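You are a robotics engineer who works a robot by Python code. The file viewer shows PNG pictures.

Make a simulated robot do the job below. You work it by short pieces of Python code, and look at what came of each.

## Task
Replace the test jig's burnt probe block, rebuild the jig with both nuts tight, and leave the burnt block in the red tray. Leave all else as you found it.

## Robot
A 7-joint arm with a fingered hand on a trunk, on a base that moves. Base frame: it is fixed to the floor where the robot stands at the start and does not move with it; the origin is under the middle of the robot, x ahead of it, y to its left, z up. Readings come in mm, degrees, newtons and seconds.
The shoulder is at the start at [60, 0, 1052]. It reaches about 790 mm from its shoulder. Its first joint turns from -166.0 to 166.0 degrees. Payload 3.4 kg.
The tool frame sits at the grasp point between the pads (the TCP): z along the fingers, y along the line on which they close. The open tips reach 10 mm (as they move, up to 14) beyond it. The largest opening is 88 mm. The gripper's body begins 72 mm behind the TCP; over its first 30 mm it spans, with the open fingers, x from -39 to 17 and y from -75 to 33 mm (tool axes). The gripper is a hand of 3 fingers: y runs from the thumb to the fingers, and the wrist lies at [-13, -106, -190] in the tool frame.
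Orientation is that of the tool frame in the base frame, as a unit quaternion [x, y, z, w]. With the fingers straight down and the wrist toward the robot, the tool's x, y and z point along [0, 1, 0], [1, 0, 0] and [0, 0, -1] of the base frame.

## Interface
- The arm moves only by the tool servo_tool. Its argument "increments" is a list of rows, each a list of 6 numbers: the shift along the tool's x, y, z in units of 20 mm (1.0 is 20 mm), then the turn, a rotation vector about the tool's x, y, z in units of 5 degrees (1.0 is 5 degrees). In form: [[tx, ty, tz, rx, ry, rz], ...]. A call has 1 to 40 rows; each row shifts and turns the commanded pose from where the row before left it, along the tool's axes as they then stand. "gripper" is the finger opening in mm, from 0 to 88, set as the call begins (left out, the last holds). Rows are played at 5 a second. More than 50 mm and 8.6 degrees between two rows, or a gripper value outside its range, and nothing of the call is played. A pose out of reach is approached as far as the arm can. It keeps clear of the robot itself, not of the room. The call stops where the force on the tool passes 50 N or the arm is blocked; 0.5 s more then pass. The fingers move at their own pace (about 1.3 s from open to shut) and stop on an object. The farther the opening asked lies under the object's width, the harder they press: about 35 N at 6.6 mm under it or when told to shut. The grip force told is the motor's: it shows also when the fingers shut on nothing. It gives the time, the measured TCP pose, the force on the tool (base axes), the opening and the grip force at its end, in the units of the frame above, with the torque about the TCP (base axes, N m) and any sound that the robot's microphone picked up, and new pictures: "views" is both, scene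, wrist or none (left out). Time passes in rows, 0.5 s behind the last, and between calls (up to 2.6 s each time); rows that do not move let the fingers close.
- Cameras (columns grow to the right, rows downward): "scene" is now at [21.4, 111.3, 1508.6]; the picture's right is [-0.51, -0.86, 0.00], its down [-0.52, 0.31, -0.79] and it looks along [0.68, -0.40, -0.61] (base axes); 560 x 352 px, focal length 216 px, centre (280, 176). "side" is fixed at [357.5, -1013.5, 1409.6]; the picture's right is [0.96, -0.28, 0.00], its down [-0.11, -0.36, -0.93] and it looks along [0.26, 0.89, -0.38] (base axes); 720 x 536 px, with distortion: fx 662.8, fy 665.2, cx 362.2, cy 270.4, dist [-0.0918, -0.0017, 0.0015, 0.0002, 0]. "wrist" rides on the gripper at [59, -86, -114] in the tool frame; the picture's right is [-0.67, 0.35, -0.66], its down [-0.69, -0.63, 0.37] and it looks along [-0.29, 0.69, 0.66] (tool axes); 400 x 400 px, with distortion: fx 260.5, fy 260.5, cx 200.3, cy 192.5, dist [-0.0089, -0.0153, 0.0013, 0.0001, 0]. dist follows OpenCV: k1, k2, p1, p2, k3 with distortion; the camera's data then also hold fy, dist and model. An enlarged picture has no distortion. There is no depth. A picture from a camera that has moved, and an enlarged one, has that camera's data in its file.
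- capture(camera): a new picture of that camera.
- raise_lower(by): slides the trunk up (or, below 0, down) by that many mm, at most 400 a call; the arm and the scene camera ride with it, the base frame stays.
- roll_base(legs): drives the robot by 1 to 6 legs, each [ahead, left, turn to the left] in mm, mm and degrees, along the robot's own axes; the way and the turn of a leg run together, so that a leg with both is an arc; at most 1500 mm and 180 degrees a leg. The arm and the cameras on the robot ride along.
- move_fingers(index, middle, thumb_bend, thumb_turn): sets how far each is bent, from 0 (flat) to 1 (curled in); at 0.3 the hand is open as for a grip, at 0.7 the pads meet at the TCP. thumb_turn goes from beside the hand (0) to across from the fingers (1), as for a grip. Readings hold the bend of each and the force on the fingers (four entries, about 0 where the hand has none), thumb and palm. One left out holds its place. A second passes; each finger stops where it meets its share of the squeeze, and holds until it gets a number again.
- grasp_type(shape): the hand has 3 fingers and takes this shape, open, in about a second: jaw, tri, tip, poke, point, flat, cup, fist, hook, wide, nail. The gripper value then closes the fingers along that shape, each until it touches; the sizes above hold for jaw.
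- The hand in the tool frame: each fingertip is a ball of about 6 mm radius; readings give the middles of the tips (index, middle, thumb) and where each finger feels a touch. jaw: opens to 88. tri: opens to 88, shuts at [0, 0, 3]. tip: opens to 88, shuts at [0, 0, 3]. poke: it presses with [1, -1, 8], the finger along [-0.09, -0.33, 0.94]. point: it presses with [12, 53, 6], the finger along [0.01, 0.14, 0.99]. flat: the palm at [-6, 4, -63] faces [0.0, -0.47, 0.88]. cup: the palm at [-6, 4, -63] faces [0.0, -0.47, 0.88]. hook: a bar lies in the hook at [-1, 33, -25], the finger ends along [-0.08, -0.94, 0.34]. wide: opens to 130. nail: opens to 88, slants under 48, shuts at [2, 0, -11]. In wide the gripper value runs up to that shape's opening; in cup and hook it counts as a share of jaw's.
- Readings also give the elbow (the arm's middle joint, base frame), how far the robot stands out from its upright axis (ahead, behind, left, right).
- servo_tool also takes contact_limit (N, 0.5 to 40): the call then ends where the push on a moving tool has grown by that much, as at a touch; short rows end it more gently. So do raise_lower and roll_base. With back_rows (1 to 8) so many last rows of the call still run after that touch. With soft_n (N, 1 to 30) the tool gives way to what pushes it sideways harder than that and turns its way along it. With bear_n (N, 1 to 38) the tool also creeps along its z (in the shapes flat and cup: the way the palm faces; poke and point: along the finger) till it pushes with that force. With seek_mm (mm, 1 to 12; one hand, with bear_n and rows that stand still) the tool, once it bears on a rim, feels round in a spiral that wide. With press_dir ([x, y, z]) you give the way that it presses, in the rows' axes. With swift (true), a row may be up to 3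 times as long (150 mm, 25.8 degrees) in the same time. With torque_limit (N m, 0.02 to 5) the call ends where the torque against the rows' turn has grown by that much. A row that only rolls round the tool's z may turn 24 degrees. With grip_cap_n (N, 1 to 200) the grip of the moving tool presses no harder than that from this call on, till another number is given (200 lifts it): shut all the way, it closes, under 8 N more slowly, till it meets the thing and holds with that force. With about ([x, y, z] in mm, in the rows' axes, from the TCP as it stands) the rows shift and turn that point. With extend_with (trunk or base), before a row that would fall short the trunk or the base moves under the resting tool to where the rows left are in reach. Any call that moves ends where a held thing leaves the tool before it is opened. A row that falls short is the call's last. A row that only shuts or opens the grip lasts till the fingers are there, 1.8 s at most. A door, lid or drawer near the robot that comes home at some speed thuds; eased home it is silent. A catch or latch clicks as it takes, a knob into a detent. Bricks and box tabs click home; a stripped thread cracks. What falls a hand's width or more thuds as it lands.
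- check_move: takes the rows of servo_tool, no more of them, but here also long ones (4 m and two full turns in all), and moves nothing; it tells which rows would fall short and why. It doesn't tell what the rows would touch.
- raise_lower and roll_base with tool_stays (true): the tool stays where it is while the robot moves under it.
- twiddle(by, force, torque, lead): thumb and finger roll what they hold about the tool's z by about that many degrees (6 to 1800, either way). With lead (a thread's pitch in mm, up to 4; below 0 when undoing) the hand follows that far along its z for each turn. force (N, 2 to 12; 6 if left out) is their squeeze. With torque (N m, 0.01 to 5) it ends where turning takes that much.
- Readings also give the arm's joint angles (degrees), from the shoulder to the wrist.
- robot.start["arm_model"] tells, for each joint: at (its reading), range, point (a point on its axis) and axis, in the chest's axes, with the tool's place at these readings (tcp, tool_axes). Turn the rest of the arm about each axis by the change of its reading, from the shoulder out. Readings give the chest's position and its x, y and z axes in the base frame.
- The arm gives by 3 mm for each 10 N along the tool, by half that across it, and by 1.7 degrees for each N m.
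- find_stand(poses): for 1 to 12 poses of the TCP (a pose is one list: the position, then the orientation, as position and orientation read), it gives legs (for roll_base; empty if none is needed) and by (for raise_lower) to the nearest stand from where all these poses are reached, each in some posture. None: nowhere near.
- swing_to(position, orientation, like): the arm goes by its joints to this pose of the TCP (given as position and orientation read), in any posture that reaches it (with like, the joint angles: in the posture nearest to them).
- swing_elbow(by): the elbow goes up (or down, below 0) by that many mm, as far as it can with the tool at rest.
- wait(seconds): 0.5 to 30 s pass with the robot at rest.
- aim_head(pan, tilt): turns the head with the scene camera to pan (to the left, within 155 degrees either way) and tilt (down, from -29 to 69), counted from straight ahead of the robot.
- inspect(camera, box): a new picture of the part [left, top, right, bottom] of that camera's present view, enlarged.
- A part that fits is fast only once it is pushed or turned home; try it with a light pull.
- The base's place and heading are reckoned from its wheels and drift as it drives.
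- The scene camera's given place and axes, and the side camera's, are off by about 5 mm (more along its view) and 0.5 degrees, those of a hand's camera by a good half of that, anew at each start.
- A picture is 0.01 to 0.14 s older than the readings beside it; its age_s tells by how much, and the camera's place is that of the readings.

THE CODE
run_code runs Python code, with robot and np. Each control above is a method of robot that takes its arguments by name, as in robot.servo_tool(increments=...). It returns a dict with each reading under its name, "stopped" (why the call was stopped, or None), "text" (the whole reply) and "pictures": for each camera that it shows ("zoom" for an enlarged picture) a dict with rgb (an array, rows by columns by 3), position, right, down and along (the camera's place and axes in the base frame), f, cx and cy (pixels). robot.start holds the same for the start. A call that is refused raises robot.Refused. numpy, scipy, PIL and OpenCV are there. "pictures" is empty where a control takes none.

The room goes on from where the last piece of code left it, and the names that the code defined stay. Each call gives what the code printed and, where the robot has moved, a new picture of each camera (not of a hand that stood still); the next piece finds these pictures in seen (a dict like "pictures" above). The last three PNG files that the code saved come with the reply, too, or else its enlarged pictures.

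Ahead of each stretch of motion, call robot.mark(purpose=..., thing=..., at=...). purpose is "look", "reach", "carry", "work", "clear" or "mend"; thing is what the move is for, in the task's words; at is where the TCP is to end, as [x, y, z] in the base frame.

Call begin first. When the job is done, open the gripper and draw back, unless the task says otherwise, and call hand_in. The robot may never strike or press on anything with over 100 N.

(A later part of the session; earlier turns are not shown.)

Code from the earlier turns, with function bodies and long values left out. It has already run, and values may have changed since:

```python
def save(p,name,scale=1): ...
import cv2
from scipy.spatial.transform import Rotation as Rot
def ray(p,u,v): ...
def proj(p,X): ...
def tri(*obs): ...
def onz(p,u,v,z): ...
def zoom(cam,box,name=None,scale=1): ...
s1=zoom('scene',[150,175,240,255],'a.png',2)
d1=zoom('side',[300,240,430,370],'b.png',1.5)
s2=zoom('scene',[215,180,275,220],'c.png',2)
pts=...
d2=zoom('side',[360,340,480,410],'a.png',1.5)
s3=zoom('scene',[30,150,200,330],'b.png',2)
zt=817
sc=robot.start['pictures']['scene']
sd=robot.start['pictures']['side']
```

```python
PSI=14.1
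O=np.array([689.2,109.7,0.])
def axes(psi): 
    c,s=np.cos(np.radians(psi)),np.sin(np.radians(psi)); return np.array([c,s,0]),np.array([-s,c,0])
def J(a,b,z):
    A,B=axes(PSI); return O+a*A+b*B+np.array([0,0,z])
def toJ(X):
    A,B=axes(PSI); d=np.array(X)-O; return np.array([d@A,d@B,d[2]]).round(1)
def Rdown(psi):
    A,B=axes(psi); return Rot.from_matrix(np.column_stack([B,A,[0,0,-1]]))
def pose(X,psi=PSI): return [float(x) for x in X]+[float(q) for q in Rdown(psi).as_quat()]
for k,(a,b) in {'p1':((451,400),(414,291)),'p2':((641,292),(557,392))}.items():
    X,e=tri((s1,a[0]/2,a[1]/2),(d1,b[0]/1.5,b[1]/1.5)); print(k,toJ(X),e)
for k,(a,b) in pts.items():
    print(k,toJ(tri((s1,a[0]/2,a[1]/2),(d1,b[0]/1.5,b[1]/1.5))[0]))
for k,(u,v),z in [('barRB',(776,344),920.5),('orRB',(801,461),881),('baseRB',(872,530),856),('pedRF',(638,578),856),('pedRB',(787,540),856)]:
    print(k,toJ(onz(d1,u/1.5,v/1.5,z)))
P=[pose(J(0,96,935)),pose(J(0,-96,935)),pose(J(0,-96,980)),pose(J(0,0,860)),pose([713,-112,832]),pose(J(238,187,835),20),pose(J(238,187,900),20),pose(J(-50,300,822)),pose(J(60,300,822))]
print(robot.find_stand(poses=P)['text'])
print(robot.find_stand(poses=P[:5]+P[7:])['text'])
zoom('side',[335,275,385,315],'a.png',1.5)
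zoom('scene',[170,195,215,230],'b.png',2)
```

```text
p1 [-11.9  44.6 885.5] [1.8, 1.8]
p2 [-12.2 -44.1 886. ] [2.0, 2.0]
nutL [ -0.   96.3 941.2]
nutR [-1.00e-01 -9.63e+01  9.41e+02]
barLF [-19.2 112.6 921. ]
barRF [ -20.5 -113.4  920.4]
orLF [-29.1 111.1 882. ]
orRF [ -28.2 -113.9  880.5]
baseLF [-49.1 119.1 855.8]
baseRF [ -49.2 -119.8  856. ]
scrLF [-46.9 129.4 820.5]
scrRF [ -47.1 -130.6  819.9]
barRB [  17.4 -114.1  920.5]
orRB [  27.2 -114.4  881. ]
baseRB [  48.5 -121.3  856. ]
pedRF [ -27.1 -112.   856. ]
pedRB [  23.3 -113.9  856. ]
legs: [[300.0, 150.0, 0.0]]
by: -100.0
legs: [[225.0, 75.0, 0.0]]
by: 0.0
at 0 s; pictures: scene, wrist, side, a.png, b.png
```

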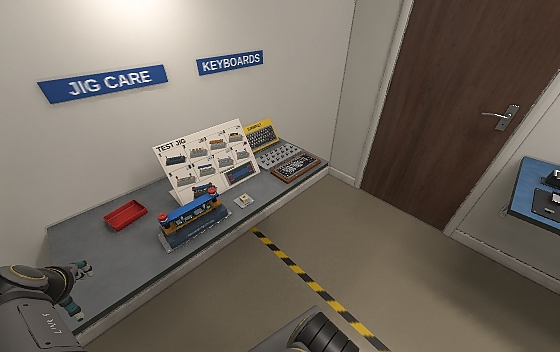

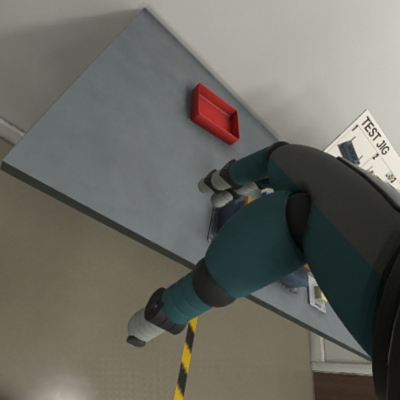

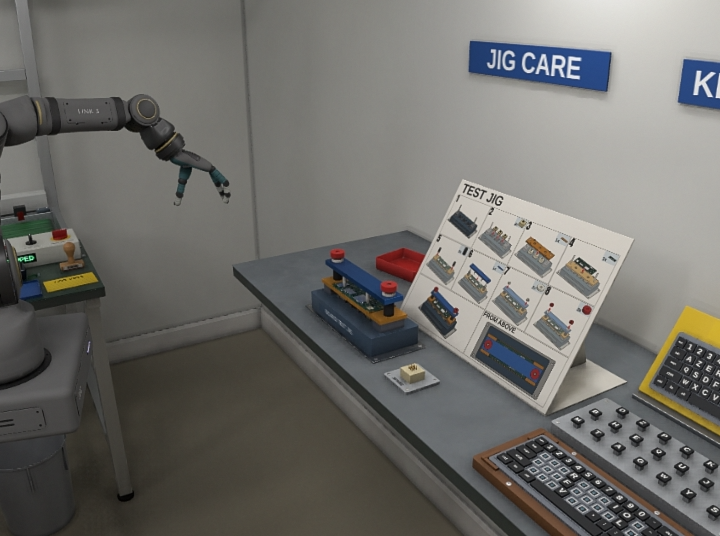

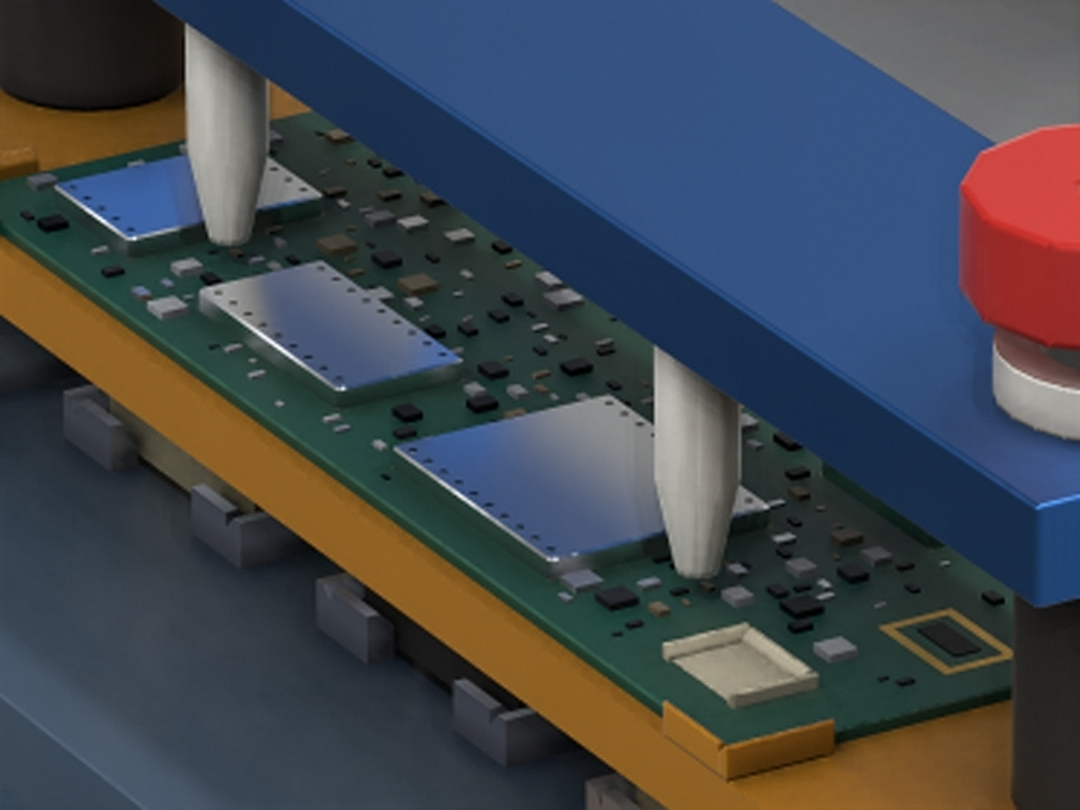

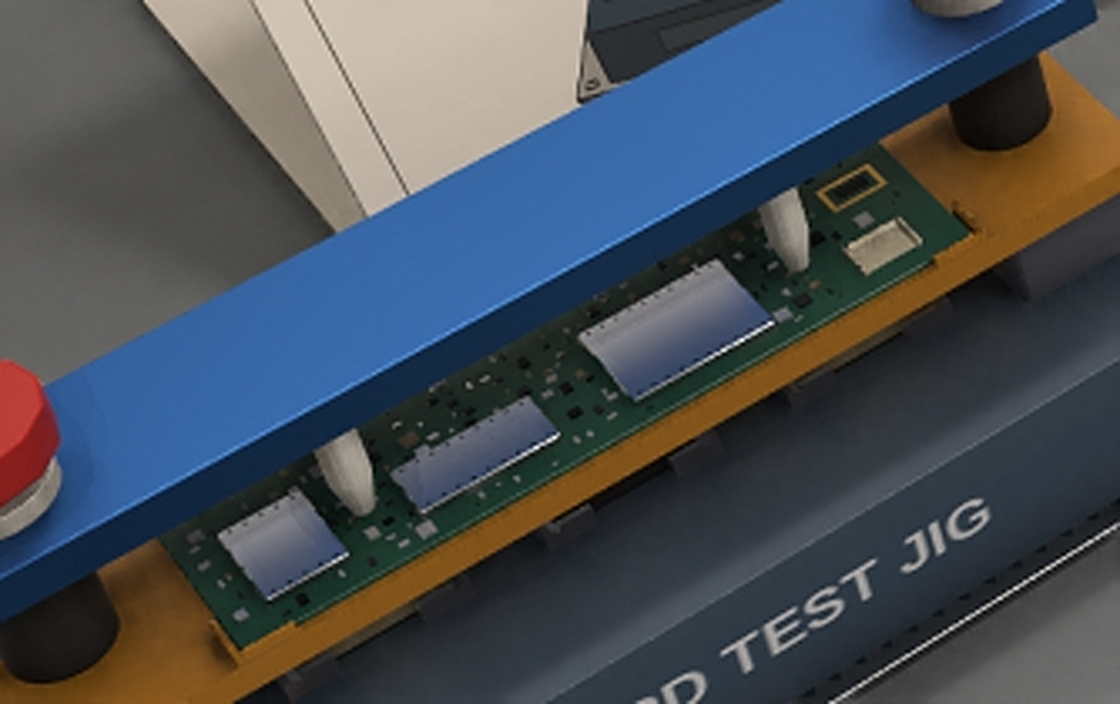

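```python
AM=robot.start['arm_model']
q0=np.array(AM['at']);Pp=np.array(AM['point']);Ax=np.array(AM['axis']);Ax/=np.linalg.norm(Ax,axis=1)[:,None];RG=np.array(AM['range'])
def fk(q):
    R=np.eye(3);t=np.zeros(3);ps=[]
    for i in range(7):
        ps.append(R@Pp[i]+t)
        Ri=Rot.from_rotvec(Ax[i]*np.radians(q[i]-q0[i])).as_matrix()
        t=t+R@(Pp[i]-Ri@Pp[i]);R=R@Ri
    return R@np.array(AM['tcp'])+t,R@np.array(AM['tool_axes']).T,np.array(ps)
from scipy.optimize import least_squares
def ik(X,R,qi):
    def f(q):
        p,M,_=fk(q)
        return np.r_[p-X,300*Rot.from_matrix(M@R.T).as_rotvec(),0.02*(q-qi)]
    s=least_squares(f,np.clip(qi,RG[:,0]+1,RG[:,1]-1),bounds=(RG[:,0],RG[:,1]))
    return s.x,np.linalg.norm(s.fun[:6])
def test(a,b,h,dz=0):
    C=J(a,b,1051+dz);Rb=Rot.from_euler('z',h,degrees=True).as_matrix()
    q=q0.copy()
    for p in P:
        q,e=ik(Rb.T@(np.array(p[:3])-C),Rb.T@Rot.from_quat(p[3:]).as_matrix(),q)
        print(toJ(p[:3]),q.round(0),round(e,1),'elbow',toJ(Rb@fk(q)[2][3]+C))
print(toJ([0,0,0]))
print('now');test(-695,61,0)
print('near');test(-470,110,14)
print('near2');test(-500,110,14)
def rows_to(X0,R0,X1,R1,n):
    rows=[];dR=(R0.inv()*R1).as_rotvec()/n;R=R0
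    for i in range(n):
        rows.append(list(R.inv().apply((np.array(X1)-X0)/n)/20)+list(np.degrees(dR)/5));R=R*Rot.from_rotvec(dR)
    return rows
X0=np.array(robot.start['position']);R0=Rot.from_quat(robot.start['orientation'])
for p in P:
    print(robot.check_move(increments=rows_to(X0,R0,p[:3],Rot.from_quat(p[3:]),5))['text'])
zoom('side',[0,230,200,536],'a.png',1.5)
```

```text
[-695.2   61.5    0. ]
now
[ -0.  96. 935.] [140. -60. 133.  56.  51.  42. -18.] 0.0 elbow [-413.1  126.8 1162.4]
[  0. -96. 935.] [164. -67. 129.  43.  68.  53. -39.] 0.0 elbow [-387.7   26.3 1133.2]
[  0. -96. 980.] [164. -69. 114.  36.  79.  62. -35.] 0.1 elbow [-387.3   21.7 1131. ]
[  0.   0. 860.] [145. -74. 119.  58.  84.  45. -41.] 0.0 elbow [-388.1  107.8 1108.9]
[ -30.9 -220.8  832. ] [164. -84. 106.  57. 110.  57. -65.] 32.9 elbow [-375.6   20.6 1068.9]
[238. 187. 835.] [151. -84. 147.  21.  38.  27.  -4.] 180.9 elbow [-378.7   95.1 1049.9]
[238. 187. 900.] [153. -84. 146.  14.  35.  33.  -0.] 177.2 elbow [-377.    85.3 1052.4]
[-50. 300. 822.] [120. -72. 138.  54.  32.  31.  18.] 0.0 elbow [-443.5  213.3 1109.2]
[ 60. 300. 822.] [137. -84. 147.  22.  19.  37.  25.] 57.0 elbow [-397.8  154.4 1050. ]
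near
[ -0.  96. 935.] [124.  -8. 118. 128.  43.  14. -43.] 0.1 elbow [-354.7  134.2 1306.9]
[  0. -96. 935.] [164. -29. 120. 111.  76.  46. -89.] 0.0 elbow [-264.   118.6 1269.8]
[  0. -96. 980.] [158. -25. 113. 108.  68.  49. -80.] 0.0 elbow [-282.5  124.1 1280.8]
[  0.   0. 860.] [ 149.  -34.  122.  125.  101.   36. -102.] 0.0 elbow [-256.8  165.7 1257.3]
[ -30.9 -220.8  832. ] [164. -84.  97. 111. 125.  79. -99.] 58.2 elbow [-150.6  146.8 1074.3]
[238. 187. 835.] [148. -84. 108.  50.  92.  47. -30.] 0.0 elbow [-170.9  217.3 1068. ]
[238. 187. 900.] [148. -78. 104.  50.  88.  53. -27.] 0.0 elbow [-174.   216.3 1095.7]
[-50. 300. 822.] [ 75. -73. 104. 129. 106.  36. -35.] 0.0 elbow [-439.9  360.2 1120. ]
[ 60. 300. 822.] [ 98. -79. 104. 104. 101.  40. -31.] 0.0 elbow [-338.8  357.7 1095.1]
near2
[ -0.  96. 935.] [131. -17. 123. 121.  55.  19. -51.] 0.1 elbow [-356.7  157.9 1295.7]
[  0. -96. 935.] [164. -36. 119. 105.  79.  49. -85.] 0.0 elbow [-270.   125.3 1251.4]
[  0. -96. 980.] [160. -33. 113. 102.  72.  52. -77.] 0.0 elbow [-284.6  130.4 1262.4]
[  0.   0. 860.] [150. -40. 123. 118. 100.  37. -96.] 0.0 elbow [-269.   173.9 1240.2]
[ -30.9 -220.8  832. ] [164. -84.  97. 106. 124.  76. -96.] 60.1 elbow [-180.5  146.8 1074.1]
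[238. 187. 835.] [164. -84. 130.  25.  59.  43. -13.] 3.5 elbow [-180.9  154.6 1056.7]
[238. 187. 900.] [164. -84. 101.  19.  84.  55. -11.] 2.3 elbow [-180.4  147.3 1071.7]
[-50. 300. 822.] [ 81. -79. 102. 123. 107.  41. -33.] 0.0 elbow [-446.3  367.5 1094.8]
[ 60. 300. 822.] [104. -84. 101.  96. 101.  44. -27.] 0.0 elbow [-345.2  352.7 1073.3]
every row is in reach
fingertips at the last pose, as now bent (base frame): [[713.0, 219.0, 934.0], [718.0, 205.0, 933.0], [618.0, 190.0, 934.0]]
every row is in reach
fingertips at the last pose, as now bent (base frame): [[760.0, 33.0, 934.0], [764.0, 19.0, 933.0], [665.0, 4.0, 934.0]]
every row is in reach
fingertips at the last pose, as now bent (base frame): [[760.0, 33.0, 979.0], [764.0, 19.0, 978.0], [665.0, 4.0, 979.0]]
every row is in reach
fingertips at the last pose, as now bent (base frame): [[737.0, 126.0, 859.0], [741.0, 112.0, 858.0], [642.0, 97.0, 859.0]]
would fall short: row 5 (row 5: joint 1, 2 at its end (1 is at the shoulder); short by 49.0 mm and 1.0 degrees; another posture of the arm reaches the last pose; with extend_with the robot looks for a place from which the rows are in reach)
fingertips at the last pose, as now bent (base frame): [[761.0, -96.0, 830.0], [765.0, -109.0, 829.0], [666.0, -125.0, 831.0]]
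would fall short: row 3, 4, 5 (row 3: the arm is stretched; short by 70.0 mm and 2.0 degrees; no clear posture reaches the last pose from here; it does with the base 300.0 mm ahead and 0.0 to the left; with extend_with the robot looks for a place from which the rows are in reach)
fingertips at the last pose, as now bent (base frame): [[920.0, 370.0, 834.0], [925.0, 357.0, 833.0], [828.0, 331.0, 835.0]]
would fall short: row 3, 4, 5 (row 3: the arm is stretched; short by 71.0 mm and 3.0 degrees; no clear posture reaches the last pose from here; it does with the base 300.0 mm ahead and 0.0 to the left; with extend_with the robot looks for a place from which the rows are in reach)
fingertips at the last pose, as now bent (base frame): [[920.0, 370.0, 899.0], [925.0, 357.0, 898.0], [828.0, 331.0, 900.0]]
every row is in reach
fingertips at the last pose, as now bent (base frame): [[615.0, 405.0, 821.0], [619.0, 391.0, 820.0], [520.0, 375.0, 822.0]]
would fall short: row 4, 5 (row 4: joint 2 at its end (1 is at the shoulder); short by 28.0 mm and 1.0 degrees; no clear posture reaches the last pose from here; it does with the base 200.0 mm ahead and 0.0 to the left; with extend_with the robot looks for a place from which the rows are in reach)
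fingertips at the last pose, as now bent (base frame): [[721.0, 432.0, 821.0], [726.0, 418.0, 820.0], [627.0, 402.0, 822.0]]
at 0 s; pictures: scene, wrist, side, a.png
```

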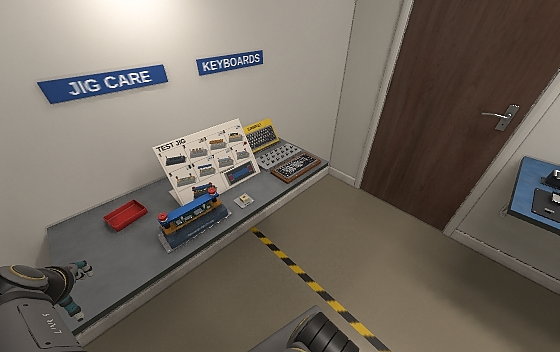

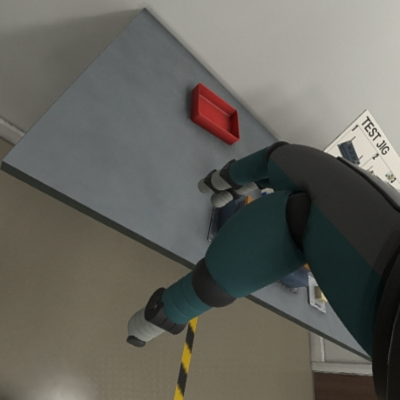

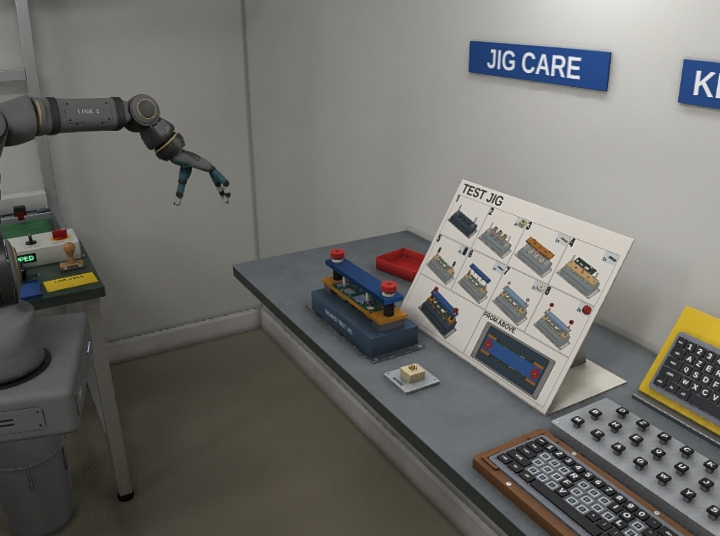

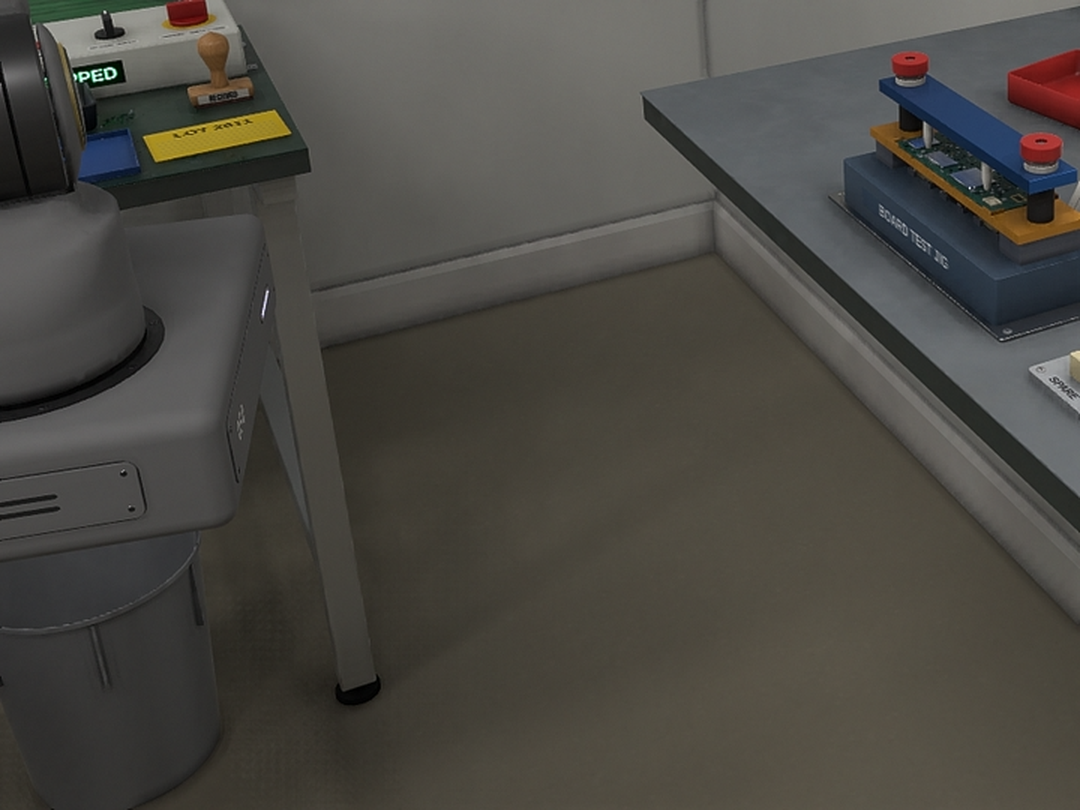

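```python
def test2(a,b,h,dz=0,pr=True):
    C=J(a,b,1051+dz);Rb=Rot.from_euler('z',h,degrees=True).as_matrix()
    q=q0.copy();out=[]
    for p in [P[0],P[1],P[2],P[3],P[4],P[3],P[6],P[5],P[8],P[7],pose(J(-50,170,822)),pose(J(-50,170,980))]:
        q,e=ik(Rb.T@(np.array(p[:3])-C),Rb.T@Rot.from_quat(p[3:]).as_matrix(),q)
        m=np.minimum(q-RG[:,0],RG[:,1]-q).min();out.append((m,e))
        if pr: print(toJ(p[:3]),q.round(0),round(e,1),'elbow',toJ(Rb@fk(q)[2][3]+C))
    return np.array(out)
for c in [(-480,60,-10,-120),(-480,60,-25,-150),(-480,30,0,-150),(-500,60,-20,-200)]:
    print(c);test2(*c)
```

```text
(-480, 60, -10, -120)
[ -0.  96. 935.] [ 85.   7. 121. 112. -21.  36.  24.] 0.0 elbow [-402.2   10.3 1191.9]
[  0. -96. 935.] [ 77.  29.  94. 106. -30.  41.   1.] 0.0 elbow [-416.   -93.8 1160.6]
[  0. -96. 980.] [ 78.  28.  99.  99. -28.  49.  -1.] 0.0 elbow [-417.8  -90.2 1162.7]
[  0.   0. 860.] [ 64.  16.  86. 121. -30.  23.  16.] 0.0 elbow [-388.3  -37.7 1181.3]
[ -30.9 -220.8  832. ] [ 76.  45.  76. 105. -36.  33. -17.] 0.0 elbow [-427.2 -158.6 1109.9]
[  0.   0. 860.] [ 63.  14.  84. 121. -25.  22.  13.] 0.0 elbow [-387.9  -30.6 1183.2]
[238. 187. 900.] [-31.  70.  53.  14. -58.  63.  13.] 16.6 elbow [-178.4   90.9 1000.6]
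[238. 187. 835.] [-31.  76.  52.  14. -59.  59.  14.] 5.3 elbow [-172.6   92.5  973.2]
[ 60. 300. 822.] [-25.  41.  46.  87. -71.  49.  75.] 0.0 elbow [-237.3   61.8 1112.7]
[-50. 300. 822.] [-23.  23.  50. 112. -68.  45.  91.] 0.0 elbow [-304.4   57.8 1163.3]
[-50. 170. 822.] [ -9.   2.  40. 130. -49.  21.  67.] 0.0 elbow [-386.5   46.  1190.8]
[-50. 170. 980.] [-20. -12.  25. 111. -11.  45.  28.] 0.0 elbow [-448.4   49.8 1192.5]
(-480, 60, -25, -150)
[ -0.  96. 935.] [ 40. -19.  77. 106.  25.  43.  -9.] 0.0 elbow [-416.7  104.9 1149.5]
[  0. -96. 935.] [ 47.   4.  67. 101.  12.  43. -27.] 0.0 elbow [-400.2   -9.6 1160.1]
[  0. -96. 980.] [ 47.   3.  67.  93.  12.  51. -25.] 0.0 elbow [-400.6   -5.1 1160.6]
[  0.   0. 860.] [ 36.   2.  71. 116.   3.  26.  -8.] 0.0 elbow [-397.2    7.6 1161.1]
[ -30.9 -220.8  832. ] [ 53.  28.  63. 104.  -5.  32. -36.] 0.0 elbow [-408.8 -117.7 1123.2]
[  0.   0. 860.] [ 39.   3.  74. 116.   2.  26.  -7.] 0.0 elbow [-397.3    6.  1161. ]
[238. 187. 900.] [-48.  66.  38.  14. -44.  63.  13.] 32.6 elbow [-191.    81.7  980.6]
[238. 187. 835.] [-49.  72.  38.  14. -45.  58.  14.] 19.1 elbow [-184.4   83.4  954.4]
[ 60. 300. 822.] [-53.  36.  30.  80. -54.  47.  65.] 0.0 elbow [-264.7   79.7 1093.4]
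[-50. 300. 822.] [-55.  18.  32. 106. -54.  44.  80.] 0.0 elbow [-336.    66.8 1140.7]
[-50. 170. 822.] [-44.   0.  22. 125. -38.  26.  56.] 0.0 elbow [-401.7   35.6 1161.6]
[-50. 170. 980.] [-47.  -8.  16. 103. -16.  52.  31.] 0.0 elbow [-440.8   28.9 1163.8]
(-480, 30, 0, -150)
[ -0.  96. 935.] [ 57. -21.  71. 108.  25.  43.  -8.] 0.0 elbow [-416.9  101.8 1148.8]
[  0. -96. 935.] [ 68.  -3.  59. 105.  22.  44. -34.] 0.0 elbow [-391.6   12.3 1162.3]
[  0. -96. 980.] [ 68.  -4.  59.  97.  21.  52. -31.] 0.0 elbow [-392.3   16.2 1162.3]
[  0.   0. 860.] [ 65.  -7.  71. 119.  21.  27. -22.] 0.0 elbow [-393.3   38.6 1161.3]
[ -30.9 -220.8  832. ] [ 77.  21.  58. 107.   9.  32. -46.] 0.0 elbow [-394.   -98.5 1137.1]
[  0.   0. 860.] [ 64.  -6.  70. 119.  21.  27. -21.] 0.0 elbow [-393.5   37.1 1161.4]
[238. 187. 900.] [-26.  65.  26.  14. -32.  63.  13.] 24.7 elbow [-180.3   78.8  982.3]
[238. 187. 835.] [-26.  71.  26.  14. -33.  59.  14.] 10.9 elbow [-173.4   80.7  955.8]
[ 60. 300. 822.] [-38.  33.  17.  82. -46.  44.  64.] 0.0 elbow [-271.2   90.8 1102.5]
[-50. 300. 822.] [-43.  15.  19. 107. -50.  42.  79.] 0.0 elbow [-339.5   71.7 1144. ]
[-50. 170. 822.] [-34.  -1.   8. 126. -39.  27.  59.] 0.0 elbow [-397.    27.7 1162.5]
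[-50. 170. 980.] [-38. -10.   4. 105. -20.  53.  36.] 0.0 elbow [-432.2   11.4 1163.8]
(-500, 60, -20, -200)
[ -0.  96. 935.] [ 55. -13.  88.  93.  14.  51.  -2.] 0.0 elbow [-417.8   84.  1105.1]
[  0. -96. 935.] [ 49.  13.  72.  88.  -4.  52. -14.] 0.0 elbow [-410.1  -40.4 1102.5]
[  0. -96. 980.] [ 45.  15.  70.  78.  -7.  60. -12.] 0.0 elbow [-403.8  -44.8 1100.2]
[  0.   0. 860.] [ 43.   4.  74. 106.  -2.  36.  -4.] 0.0 elbow [-412.1    3.1 1110.2]
[ -30.9 -220.8  832. ] [ 56.  29.  66.  94.  -8.  41. -31.] 0.0 elbow [-420.3 -112.4 1073.2]
[  0.   0. 860.] [ 44.   5.  75. 106.  -2.  36.  -4.] 0.0 elbow [-412.2    2.  1110.2]
[238. 187. 900.] [-42.  63.  46.  14. -50.  64.  13.] 58.0 elbow [-212.4   81.3  946.5]
[238. 187. 835.] [-42.  69.  45.  14. -51.  60.  13.] 41.1 elbow [-204.5   83.2  922.3]
[ 60. 300. 822.] [-42.  39.  40.  70. -56.  56.  58.] 0.0 elbow [-272.    73.1 1037.8]
[-50. 300. 822.] [-39.  17.  43.  99. -50.  50.  71.] 0.0 elbow [-351.1   57.  1092.3]
[-50. 170. 822.] [-29.  -2.  29. 117. -25.  33.  41.] 0.0 elbow [-427.    39.  1112.5]
[-50. 170. 980.] [-30.  -5.  27.  90. -13.  60.  26.] 0.0 elbow [-439.6   39.1 1113.4]
at 0 s; pictures: none, as the robot has not moved
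```

```python
def show(r,keys=('stopped','t','position','orientation','wrist_force','wrist_torque','grip_width','grasp_force','finger forces','fingertips','joint angles')):
    print({k:(np.round(r[k],3).tolist() if isinstance(r.get(k),(list,np.ndarray)) else r.get(k)) for k in keys})
robot.mark(purpose='reach',thing='test jig',at=[655,450,1030])
r=robot.roll_base(legs=[[245,70,0]]); print(r['text'])
r=robot.raise_lower(by=-110,tool_stays=True); print(r['text'])
robot.mark(purpose='look',thing='test jig',at=[655,450,1030])
r=robot.aim_head(pan=3,tilt=50); print(r['text'])
last=r
```

```text
t: 2.2
position: [664.8, 447.7, 1031.0]
orientation: [0.708, 0.706, 0.0, 0.002]
wrist_force: [-0.3, 0.2, -0.9]
wrist_torque: [0.0, 0.03, 0.01]
grip_width: 87.9
grasp_force: 0.0
shape: jaw
bend: [0.3, 0.3, 0.3, 0.97]
finger forces: [0.0, 0.0, 0.0, 0.0, 0.0, 0.0]
fingertips: [[5.2, 48.9, 2.2], [-9.0, 50.5, 3.1], [-0.1, -50.3, 0.8]]
joint angles: [75.2, -46.1, 103.7, 84.0, 23.5, 52.8, 36.6]
elbow: [295.9, 266.0, 1225.9]
trunk travel left (down, up): [-525.0, 65.0]
robot x, y, heading: [254.4, 69.5, -0.2]
stands out: [474.0, 269.0, 457.0, 268.0]
chest position: [252.0, 71.5, 1051.7]
chest axes: [[1.0, -0.0031, 0.0005], [0.0031, 1.0, -0.0014], [-0.0005, 0.0014, 1.0]]
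head pan, tilt: [-30.6, 37.6]
t: 4.4
position: [663.7, 448.4, 1030.7]
orientation: [0.708, 0.706, 0.0, 0.002]
wrist_force: [-0.1, 0.3, -0.1]
wrist_torque: [-0.01, 0.0, -0.03]
grip_width: 87.9
grasp_force: 0.1
shape: jaw
bend: [0.3, 0.3, 0.3, 0.97]
finger forces: [0.0, 0.0, 0.0, 0.0, 0.0, 0.1]
fingertips: [[5.2, 48.9, 2.2], [-9.0, 50.5, 3.1], [-0.1, -50.3, 0.8]]
joint angles: [82.1, -41.7, 101.4, 64.1, 21.2, 71.1, 34.9]
elbow: [321.5, 249.5, 1131.3]
trunk travel left (down, up): [-415.0, 175.0]
robot x, y, heading: [254.2, 69.5, -0.2]
stands out: [474.0, 269.0, 457.0, 268.0]
chest position: [252.8, 71.7, 942.0]
chest axes: [[1.0, -0.003, 0.0005], [0.003, 1.0, -0.0013], [-0.0005, 0.0013, 1.0]]
head pan, tilt: [-30.6, 37.6]
t: 5.8
position: [665.2, 447.5, 1031.3]
orientation: [0.708, 0.706, 0.0, 0.002]
wrist_force: [0.3, 0.5, -0.1]
wrist_torque: [0.0, -0.03, -0.01]
grip_width: 87.9
grasp_force: 0.0
shape: jaw
bend: [0.3, 0.3, 0.3, 0.97]
finger forces: [0.1, 0.0, 0.0, 0.0, 0.0, 0.0]
fingertips: [[5.2, 48.9, 2.2], [-9.0, 50.5, 3.1], [-0.1, -50.3, 0.8]]
joint angles: [82.1, -41.8, 101.5, 64.2, 21.2, 70.9, 34.8]
elbow: [321.5, 249.5, 1131.3]
trunk travel left (down, up): [-415.0, 175.0]
robot x, y, heading: [254.2, 69.5, -0.2]
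stands out: [474.0, 269.0, 457.0, 268.0]
chest position: [252.8, 71.7, 942.1]
chest axes: [[1.0, -0.003, 0.0006], [0.003, 1.0, -0.0013], [-0.0006, 0.0013, 1.0]]
head pan, tilt: [2.9, 50.1]
at 6 s; pictures: scene, wrist, side
```

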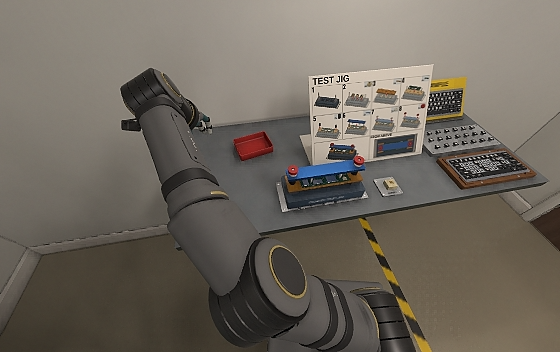

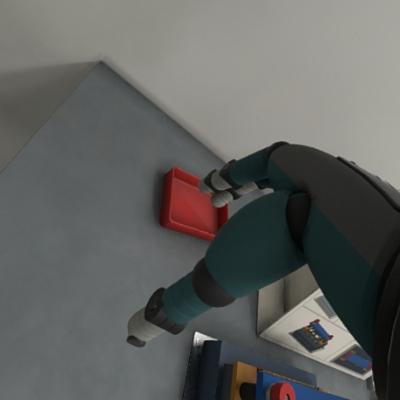

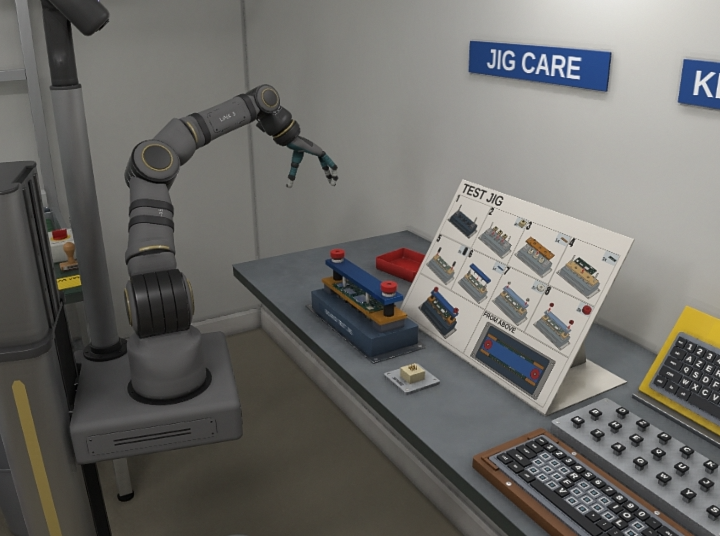

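```python
s4=zoom('scene',[275,155,368,213],'a.png',2)
d3=zoom('side',[260,120,380,210],'b.png',1.5)
w1=zoom('wrist',[180,300,340,400],'c.png',2)
def tips(r):
    R=Rot.from_quat(r['orientation']);return np.array(r['position'])+R.apply(r['fingertips'])
for t in tips(last): print(t,proj(d3,t)*1.5)
for X in (J(0,96.3,941),J(0,-96.3,941)): print(proj(s4,X)*2,proj(w1,X)*2)
print({k:v for k,v in s4.items() if k!='rgb'})
```

```text
[ 714.12055408  452.55559166 1029.22385426] [636.83486672 514.5772582 ]
[ 715.68285733  438.348636   1028.36850668] [656.00509712 530.41260408]
[ 614.9023791   447.53982379 1030.35779711] [264.02385665 542.12675307]
[275.97201467 188.87176135] [551.90012921 756.48501146]
[1074.13422066   68.04610217] [935.05484145 858.85625529]
{'position': array([ 277.5,  233.6, 1378.4]), 'right': array([ 0.0478, -0.9989,  0.0013]), 'down': array([-0.7654, -0.0375, -0.6425]), 'along': array([ 0.6418,  0.0297, -0.7663]), 'f': 1299.0, 'cx': 30.1, 'cy': 127.8, 'age_s': 0.047}
at 6 s; pictures: a.png, b.png, c.png
```

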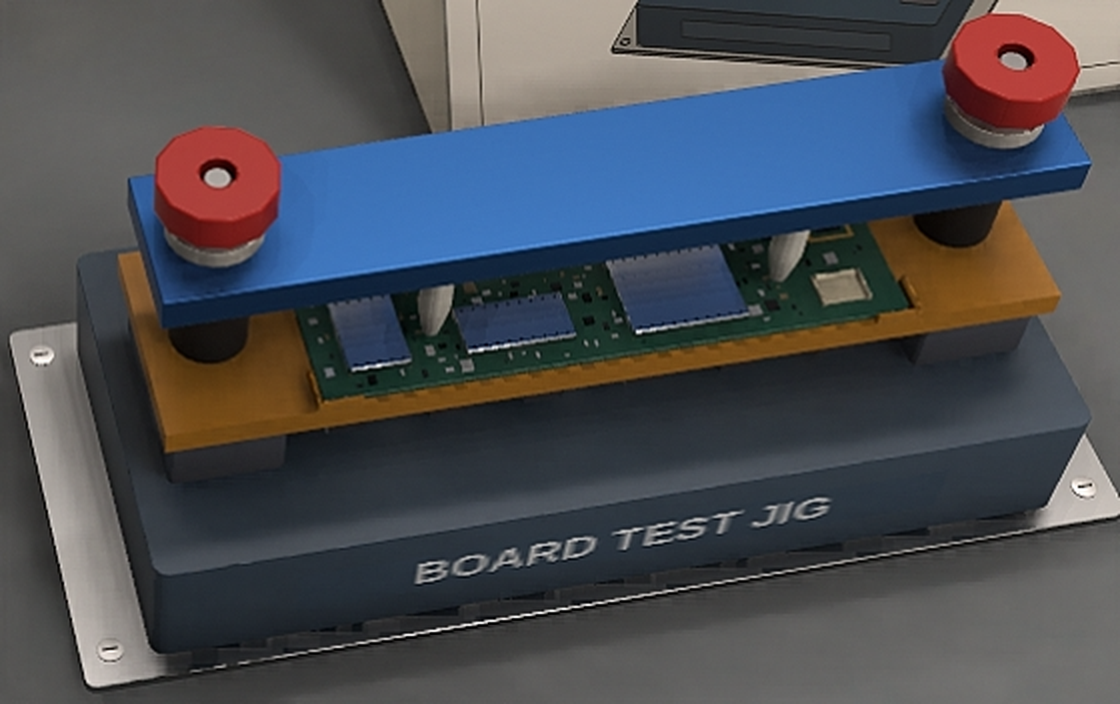

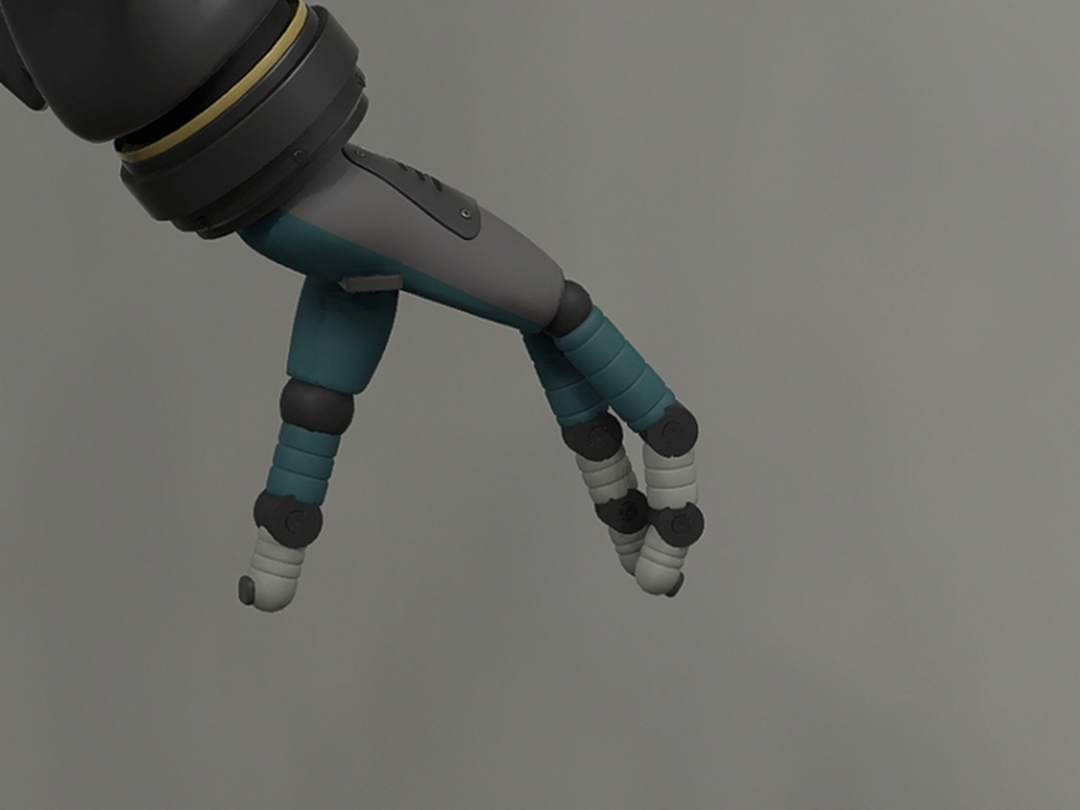

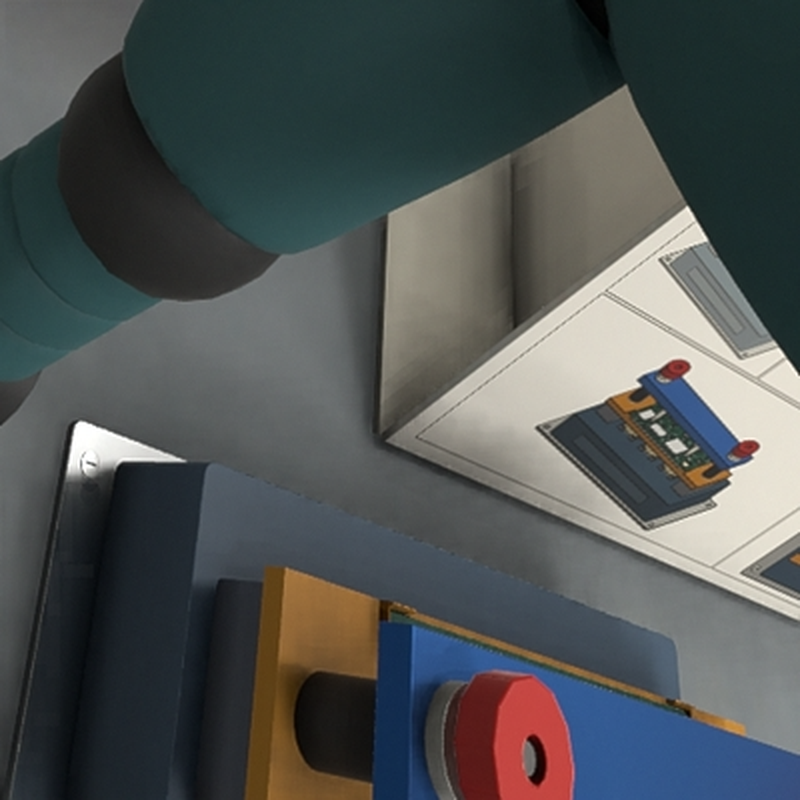

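```python
w2=zoom('wrist',[110,290,180,360],'a.png',2)
w3=zoom('wrist',[185,155,255,225],'b.png',2)
for t in tips(last): print(t,proj(w2,t)*2,proj(w3,t)*2)
s5=zoom('scene',[170,100,263,158],'c.png',2)
for t in tips(last): print(proj(s5,t)*2)
print(w2['f'],w3['f'])
```

```text
[ 714.12055408  452.55559166 1029.22385426] [ 1150.24255212 -1216.5567244 ] [301.10555505 307.6592787 ]
[ 715.68285733  438.348636   1028.36850668] [ 1290.97366985 -1074.86030051] [443.94014772 451.47360572]
[ 614.9023791   447.53982379 1030.35779711] [470.01334924 336.34722371] [-389.29087383 1883.7741171 ]
[395.37732309 364.67901   ]
[464.15620592 365.37964615]
[273.99148682 691.66678546]
1465.2 1487.1
at 6 s; pictures: a.png, b.png, c.png
```

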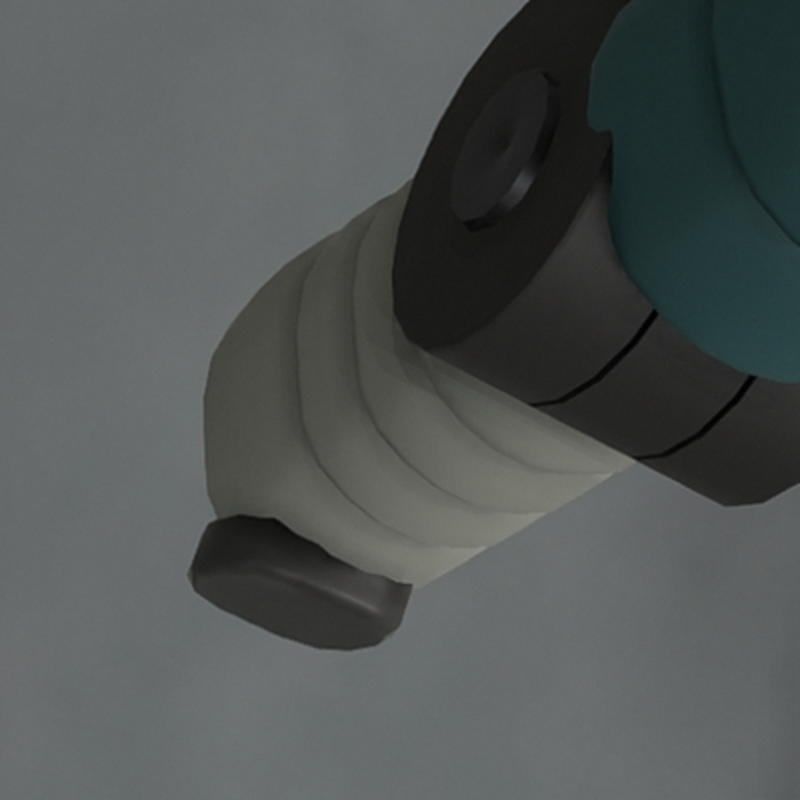

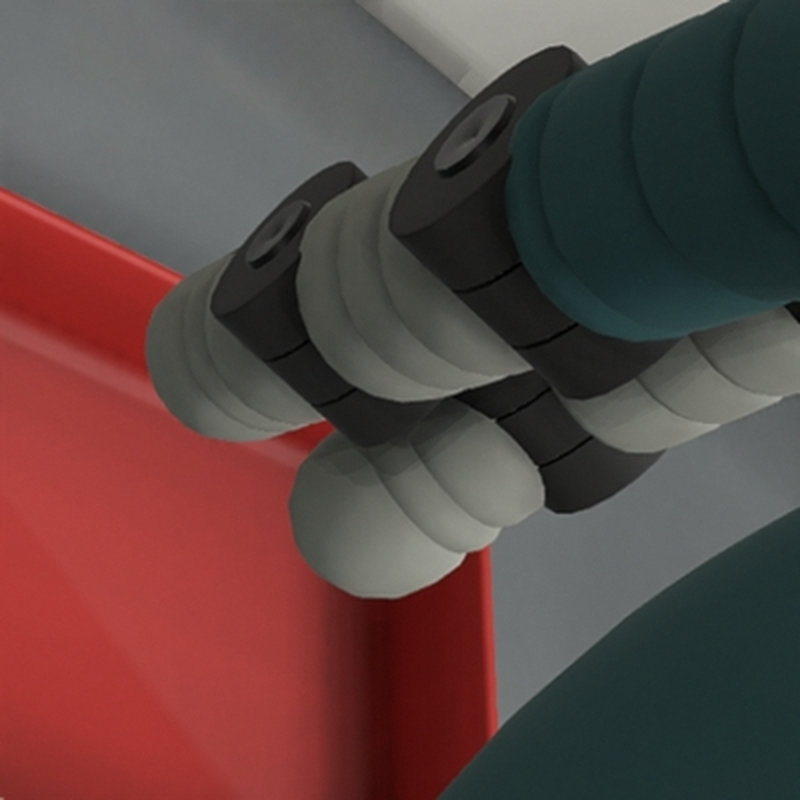

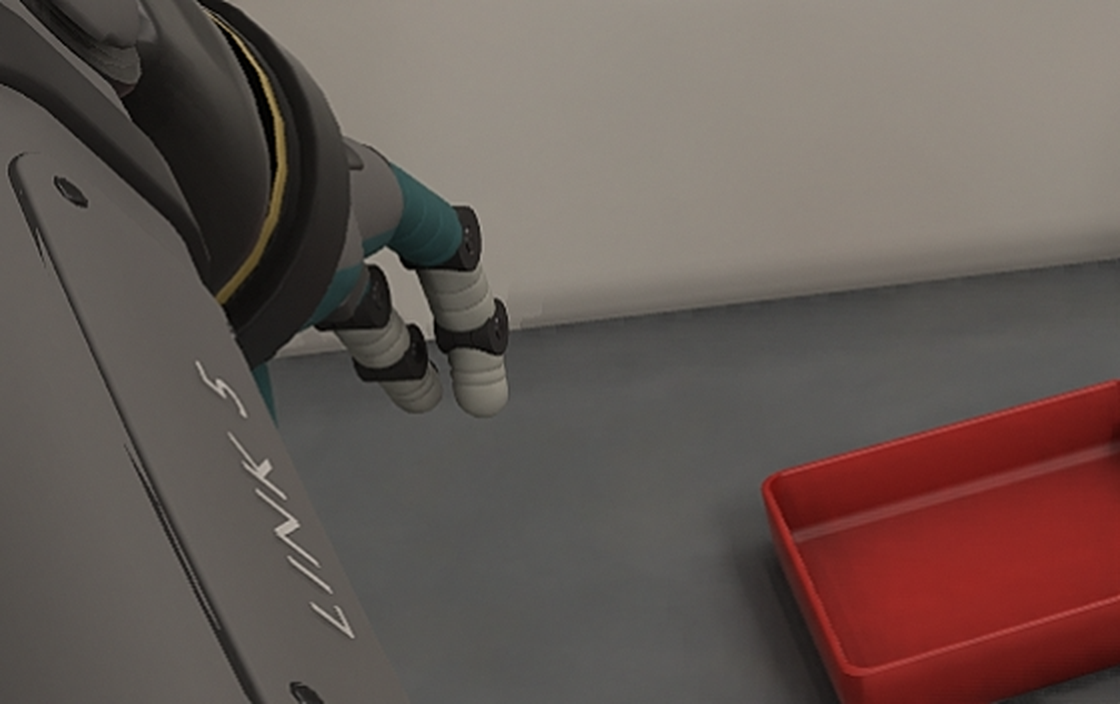

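```python
def camR(p):
    M=np.column_stack([p['right'],p['down'],p['along']]);U,_,V=np.linalg.svd(M);return U@V
def corr(p,c):
    M=camR(p);M2=M@Rot.from_rotvec(np.radians(c[3:6])).as_matrix()
    q=dict(p);q['position']=np.array(p['position'])+M@c[:3];q['right'],q['down'],q['along']=M2.T;return q
G0=dict(ox=689.,oy=112.,psi=14.1,s=96.,zn=941.,Lb=113.,Wb=19.,zb=920.5,Lo=113.,Wo=28.,zo=881.,sa=47.,sb=130.,zs=820.)
def jp(g,n):
    A,B=axes(g['psi']);o=np.array([g['ox'],g['oy'],0])
    sb=1 if n[3]=='L' else -1; sa=(-1 if n[4:]=='F' else 1)
    k=n[:3]
    a,b,z={'nut':(0,g['s'],g['zn']),'bar':(g['Wb'],g['Lb'],g['zb']),'ora':(g['Wo'],g['Lo'],g['zo']),'scr':(g['sa'],g['sb'],g['zs'])}[k]
    return o+sa*a*A+sb*b*B+[0,0,z]
OBS=[]
def add(cam,p,sc_,d,sig=1.0):
    for n,uv in (d.items() if isinstance(d,dict) else d): OBS.append((cam,p,n,np.array(uv)/sc_,sig))
add('scene',s4,2,dict(nutL=(218,174),nutR=(1015,59),barLF=(163,303),barLB=(128,178),barRF=(1090,164),oraLF=(166,437),oraLB=(118,255),oraRF=(1060,293),scrLF=(110,649),scrLB=(41,354),scrRF=(1083,487)))
add('wrist',w1,2,dict(nutL=(535,761),barLB=(411,625),oraLB=(285,568),scrLB=(90,464)),1.5)
add('side',d1,1.5,dict(nutL=(367,70),nutR=(689,274),barLF=(292,124),barRF=(661,374),barRB=(776,344),oraLF=(270,241),oraRF=(636,509),oraRB=(801,461),scrLF=(199,405),scrRF=(606,740),scrRB=(882,659)))
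add('old',s1,2,dict(nutL=(273,361),nutR=(707,134),barLF=(267,444),barRF=(773,173),oraLF=(313,520),oraRF=(797,243),scrLF=(332,663),scrRF=(867,333),scrLB=(246,527)))
T=tips(last)
add('wrist',w3,2,[(T[0],(236,352)),(T[1],(380,509))],3)
add('wrist',w2,2,[(T[2],(368,420))],5)
add('scene',s5,2,[(T[0],(416,387)),(T[1],(482,392))],1.5)
add('side',d3,1.5,[(T[2],(272,588)),(T[1],(660,571))],2)
CAM={}
def fit(verbose=True):
    global G,CAM
    keys=list(G0)
    def unpack(x): return dict(scene=x[0:6],side=x[6:12],wrist=x[12:18]),x[18:21],dict(zip(keys,x[21:]))
    def f(x):
        C,od,g=unpack(x);res=[]
        for cam,p,n,uv,sig in OBS:
            X=jp(g,n) if isinstance(n,str) else n
            if cam=='old':
                X=Rot.from_euler('z',od[2],degrees=True).apply(X)+[od[0],od[1],0];cam='scene'
            res+=list((proj(corr(p,C[cam]),X)-uv)/sig)
        res+=list(C['scene']/[5,5,7,.5,.5,.5])+list(C['side']/[8,8,9,.5,.7,.6])+list(C['wrist']/[3,3,4,.3,.3,.3])+list(od/[8,8,.7])
        res+=[(g[k]-G0[k])/50 for k in keys]
        return np.array(res)
    s=least_squares(f,np.r_[np.zeros(21),[G0[k] for k in keys]])
    CAM,od,G=unpack(s.x);sd_=np.sqrt(np.diag(np.linalg.inv(s.jac.T@s.jac)))
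    if verbose:
        print({k:v.round(2).tolist() for k,v in CAM.items()},od.round(2))
        print({k:(round(G[k],2),round(e,2)) for k,e in zip(keys,sd_[21:])})
        rr=s.fun[:2*len(OBS)].reshape(-1,2)
        print('rms',np.sqrt((rr**2).mean()),[(o[0],o[2] if isinstance(o[2],str) else 'tip',e.round(1).tolist()) for o,e in zip(OBS,rr) if np.abs(e).max()>1.8])
fit()
```

```text
{'scene': [4.44, -3.2, -18.66, -0.25, -0.25, 0.14], 'side': [-2.48, -5.17, 7.51, 0.25, -0.0, 0.21], 'wrist': [3.71, -2.83, 0.57, 0.11, 0.11, -0.01]} [-3.87 -0.87 -0.05]
{'ox': (np.float64(688.34), np.float64(1.09)), 'oy': (np.float64(118.63), np.float64(1.34)), 'psi': (np.float64(13.58), np.float64(0.21)), 's': (np.float64(97.41), np.float64(0.47)), 'zn': (np.float64(947.67), np.float64(0.84)), 'Lb': (np.float64(113.98), np.float64(0.51)), 'Wb': (np.float64(19.58), np.float64(0.24)), 'zb': (np.float64(927.53), np.float64(0.88)), 'Lo': (np.float64(114.22), np.float64(0.5)), 'Wo': (np.float64(28.57), np.float64(0.25)), 'zo': (np.float64(888.02), np.float64(0.98)), 'sa': (np.float64(47.73), np.float64(0.29)), 'sb': (np.float64(131.29), np.float64(0.55)), 'zs': (np.float64(826.52), np.float64(1.16))}
rms 0.6165358071888788 [('old', 'oraLF', [-2.3, 0.1])]
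at 6 s; pictures: none, as the robot has not moved
```

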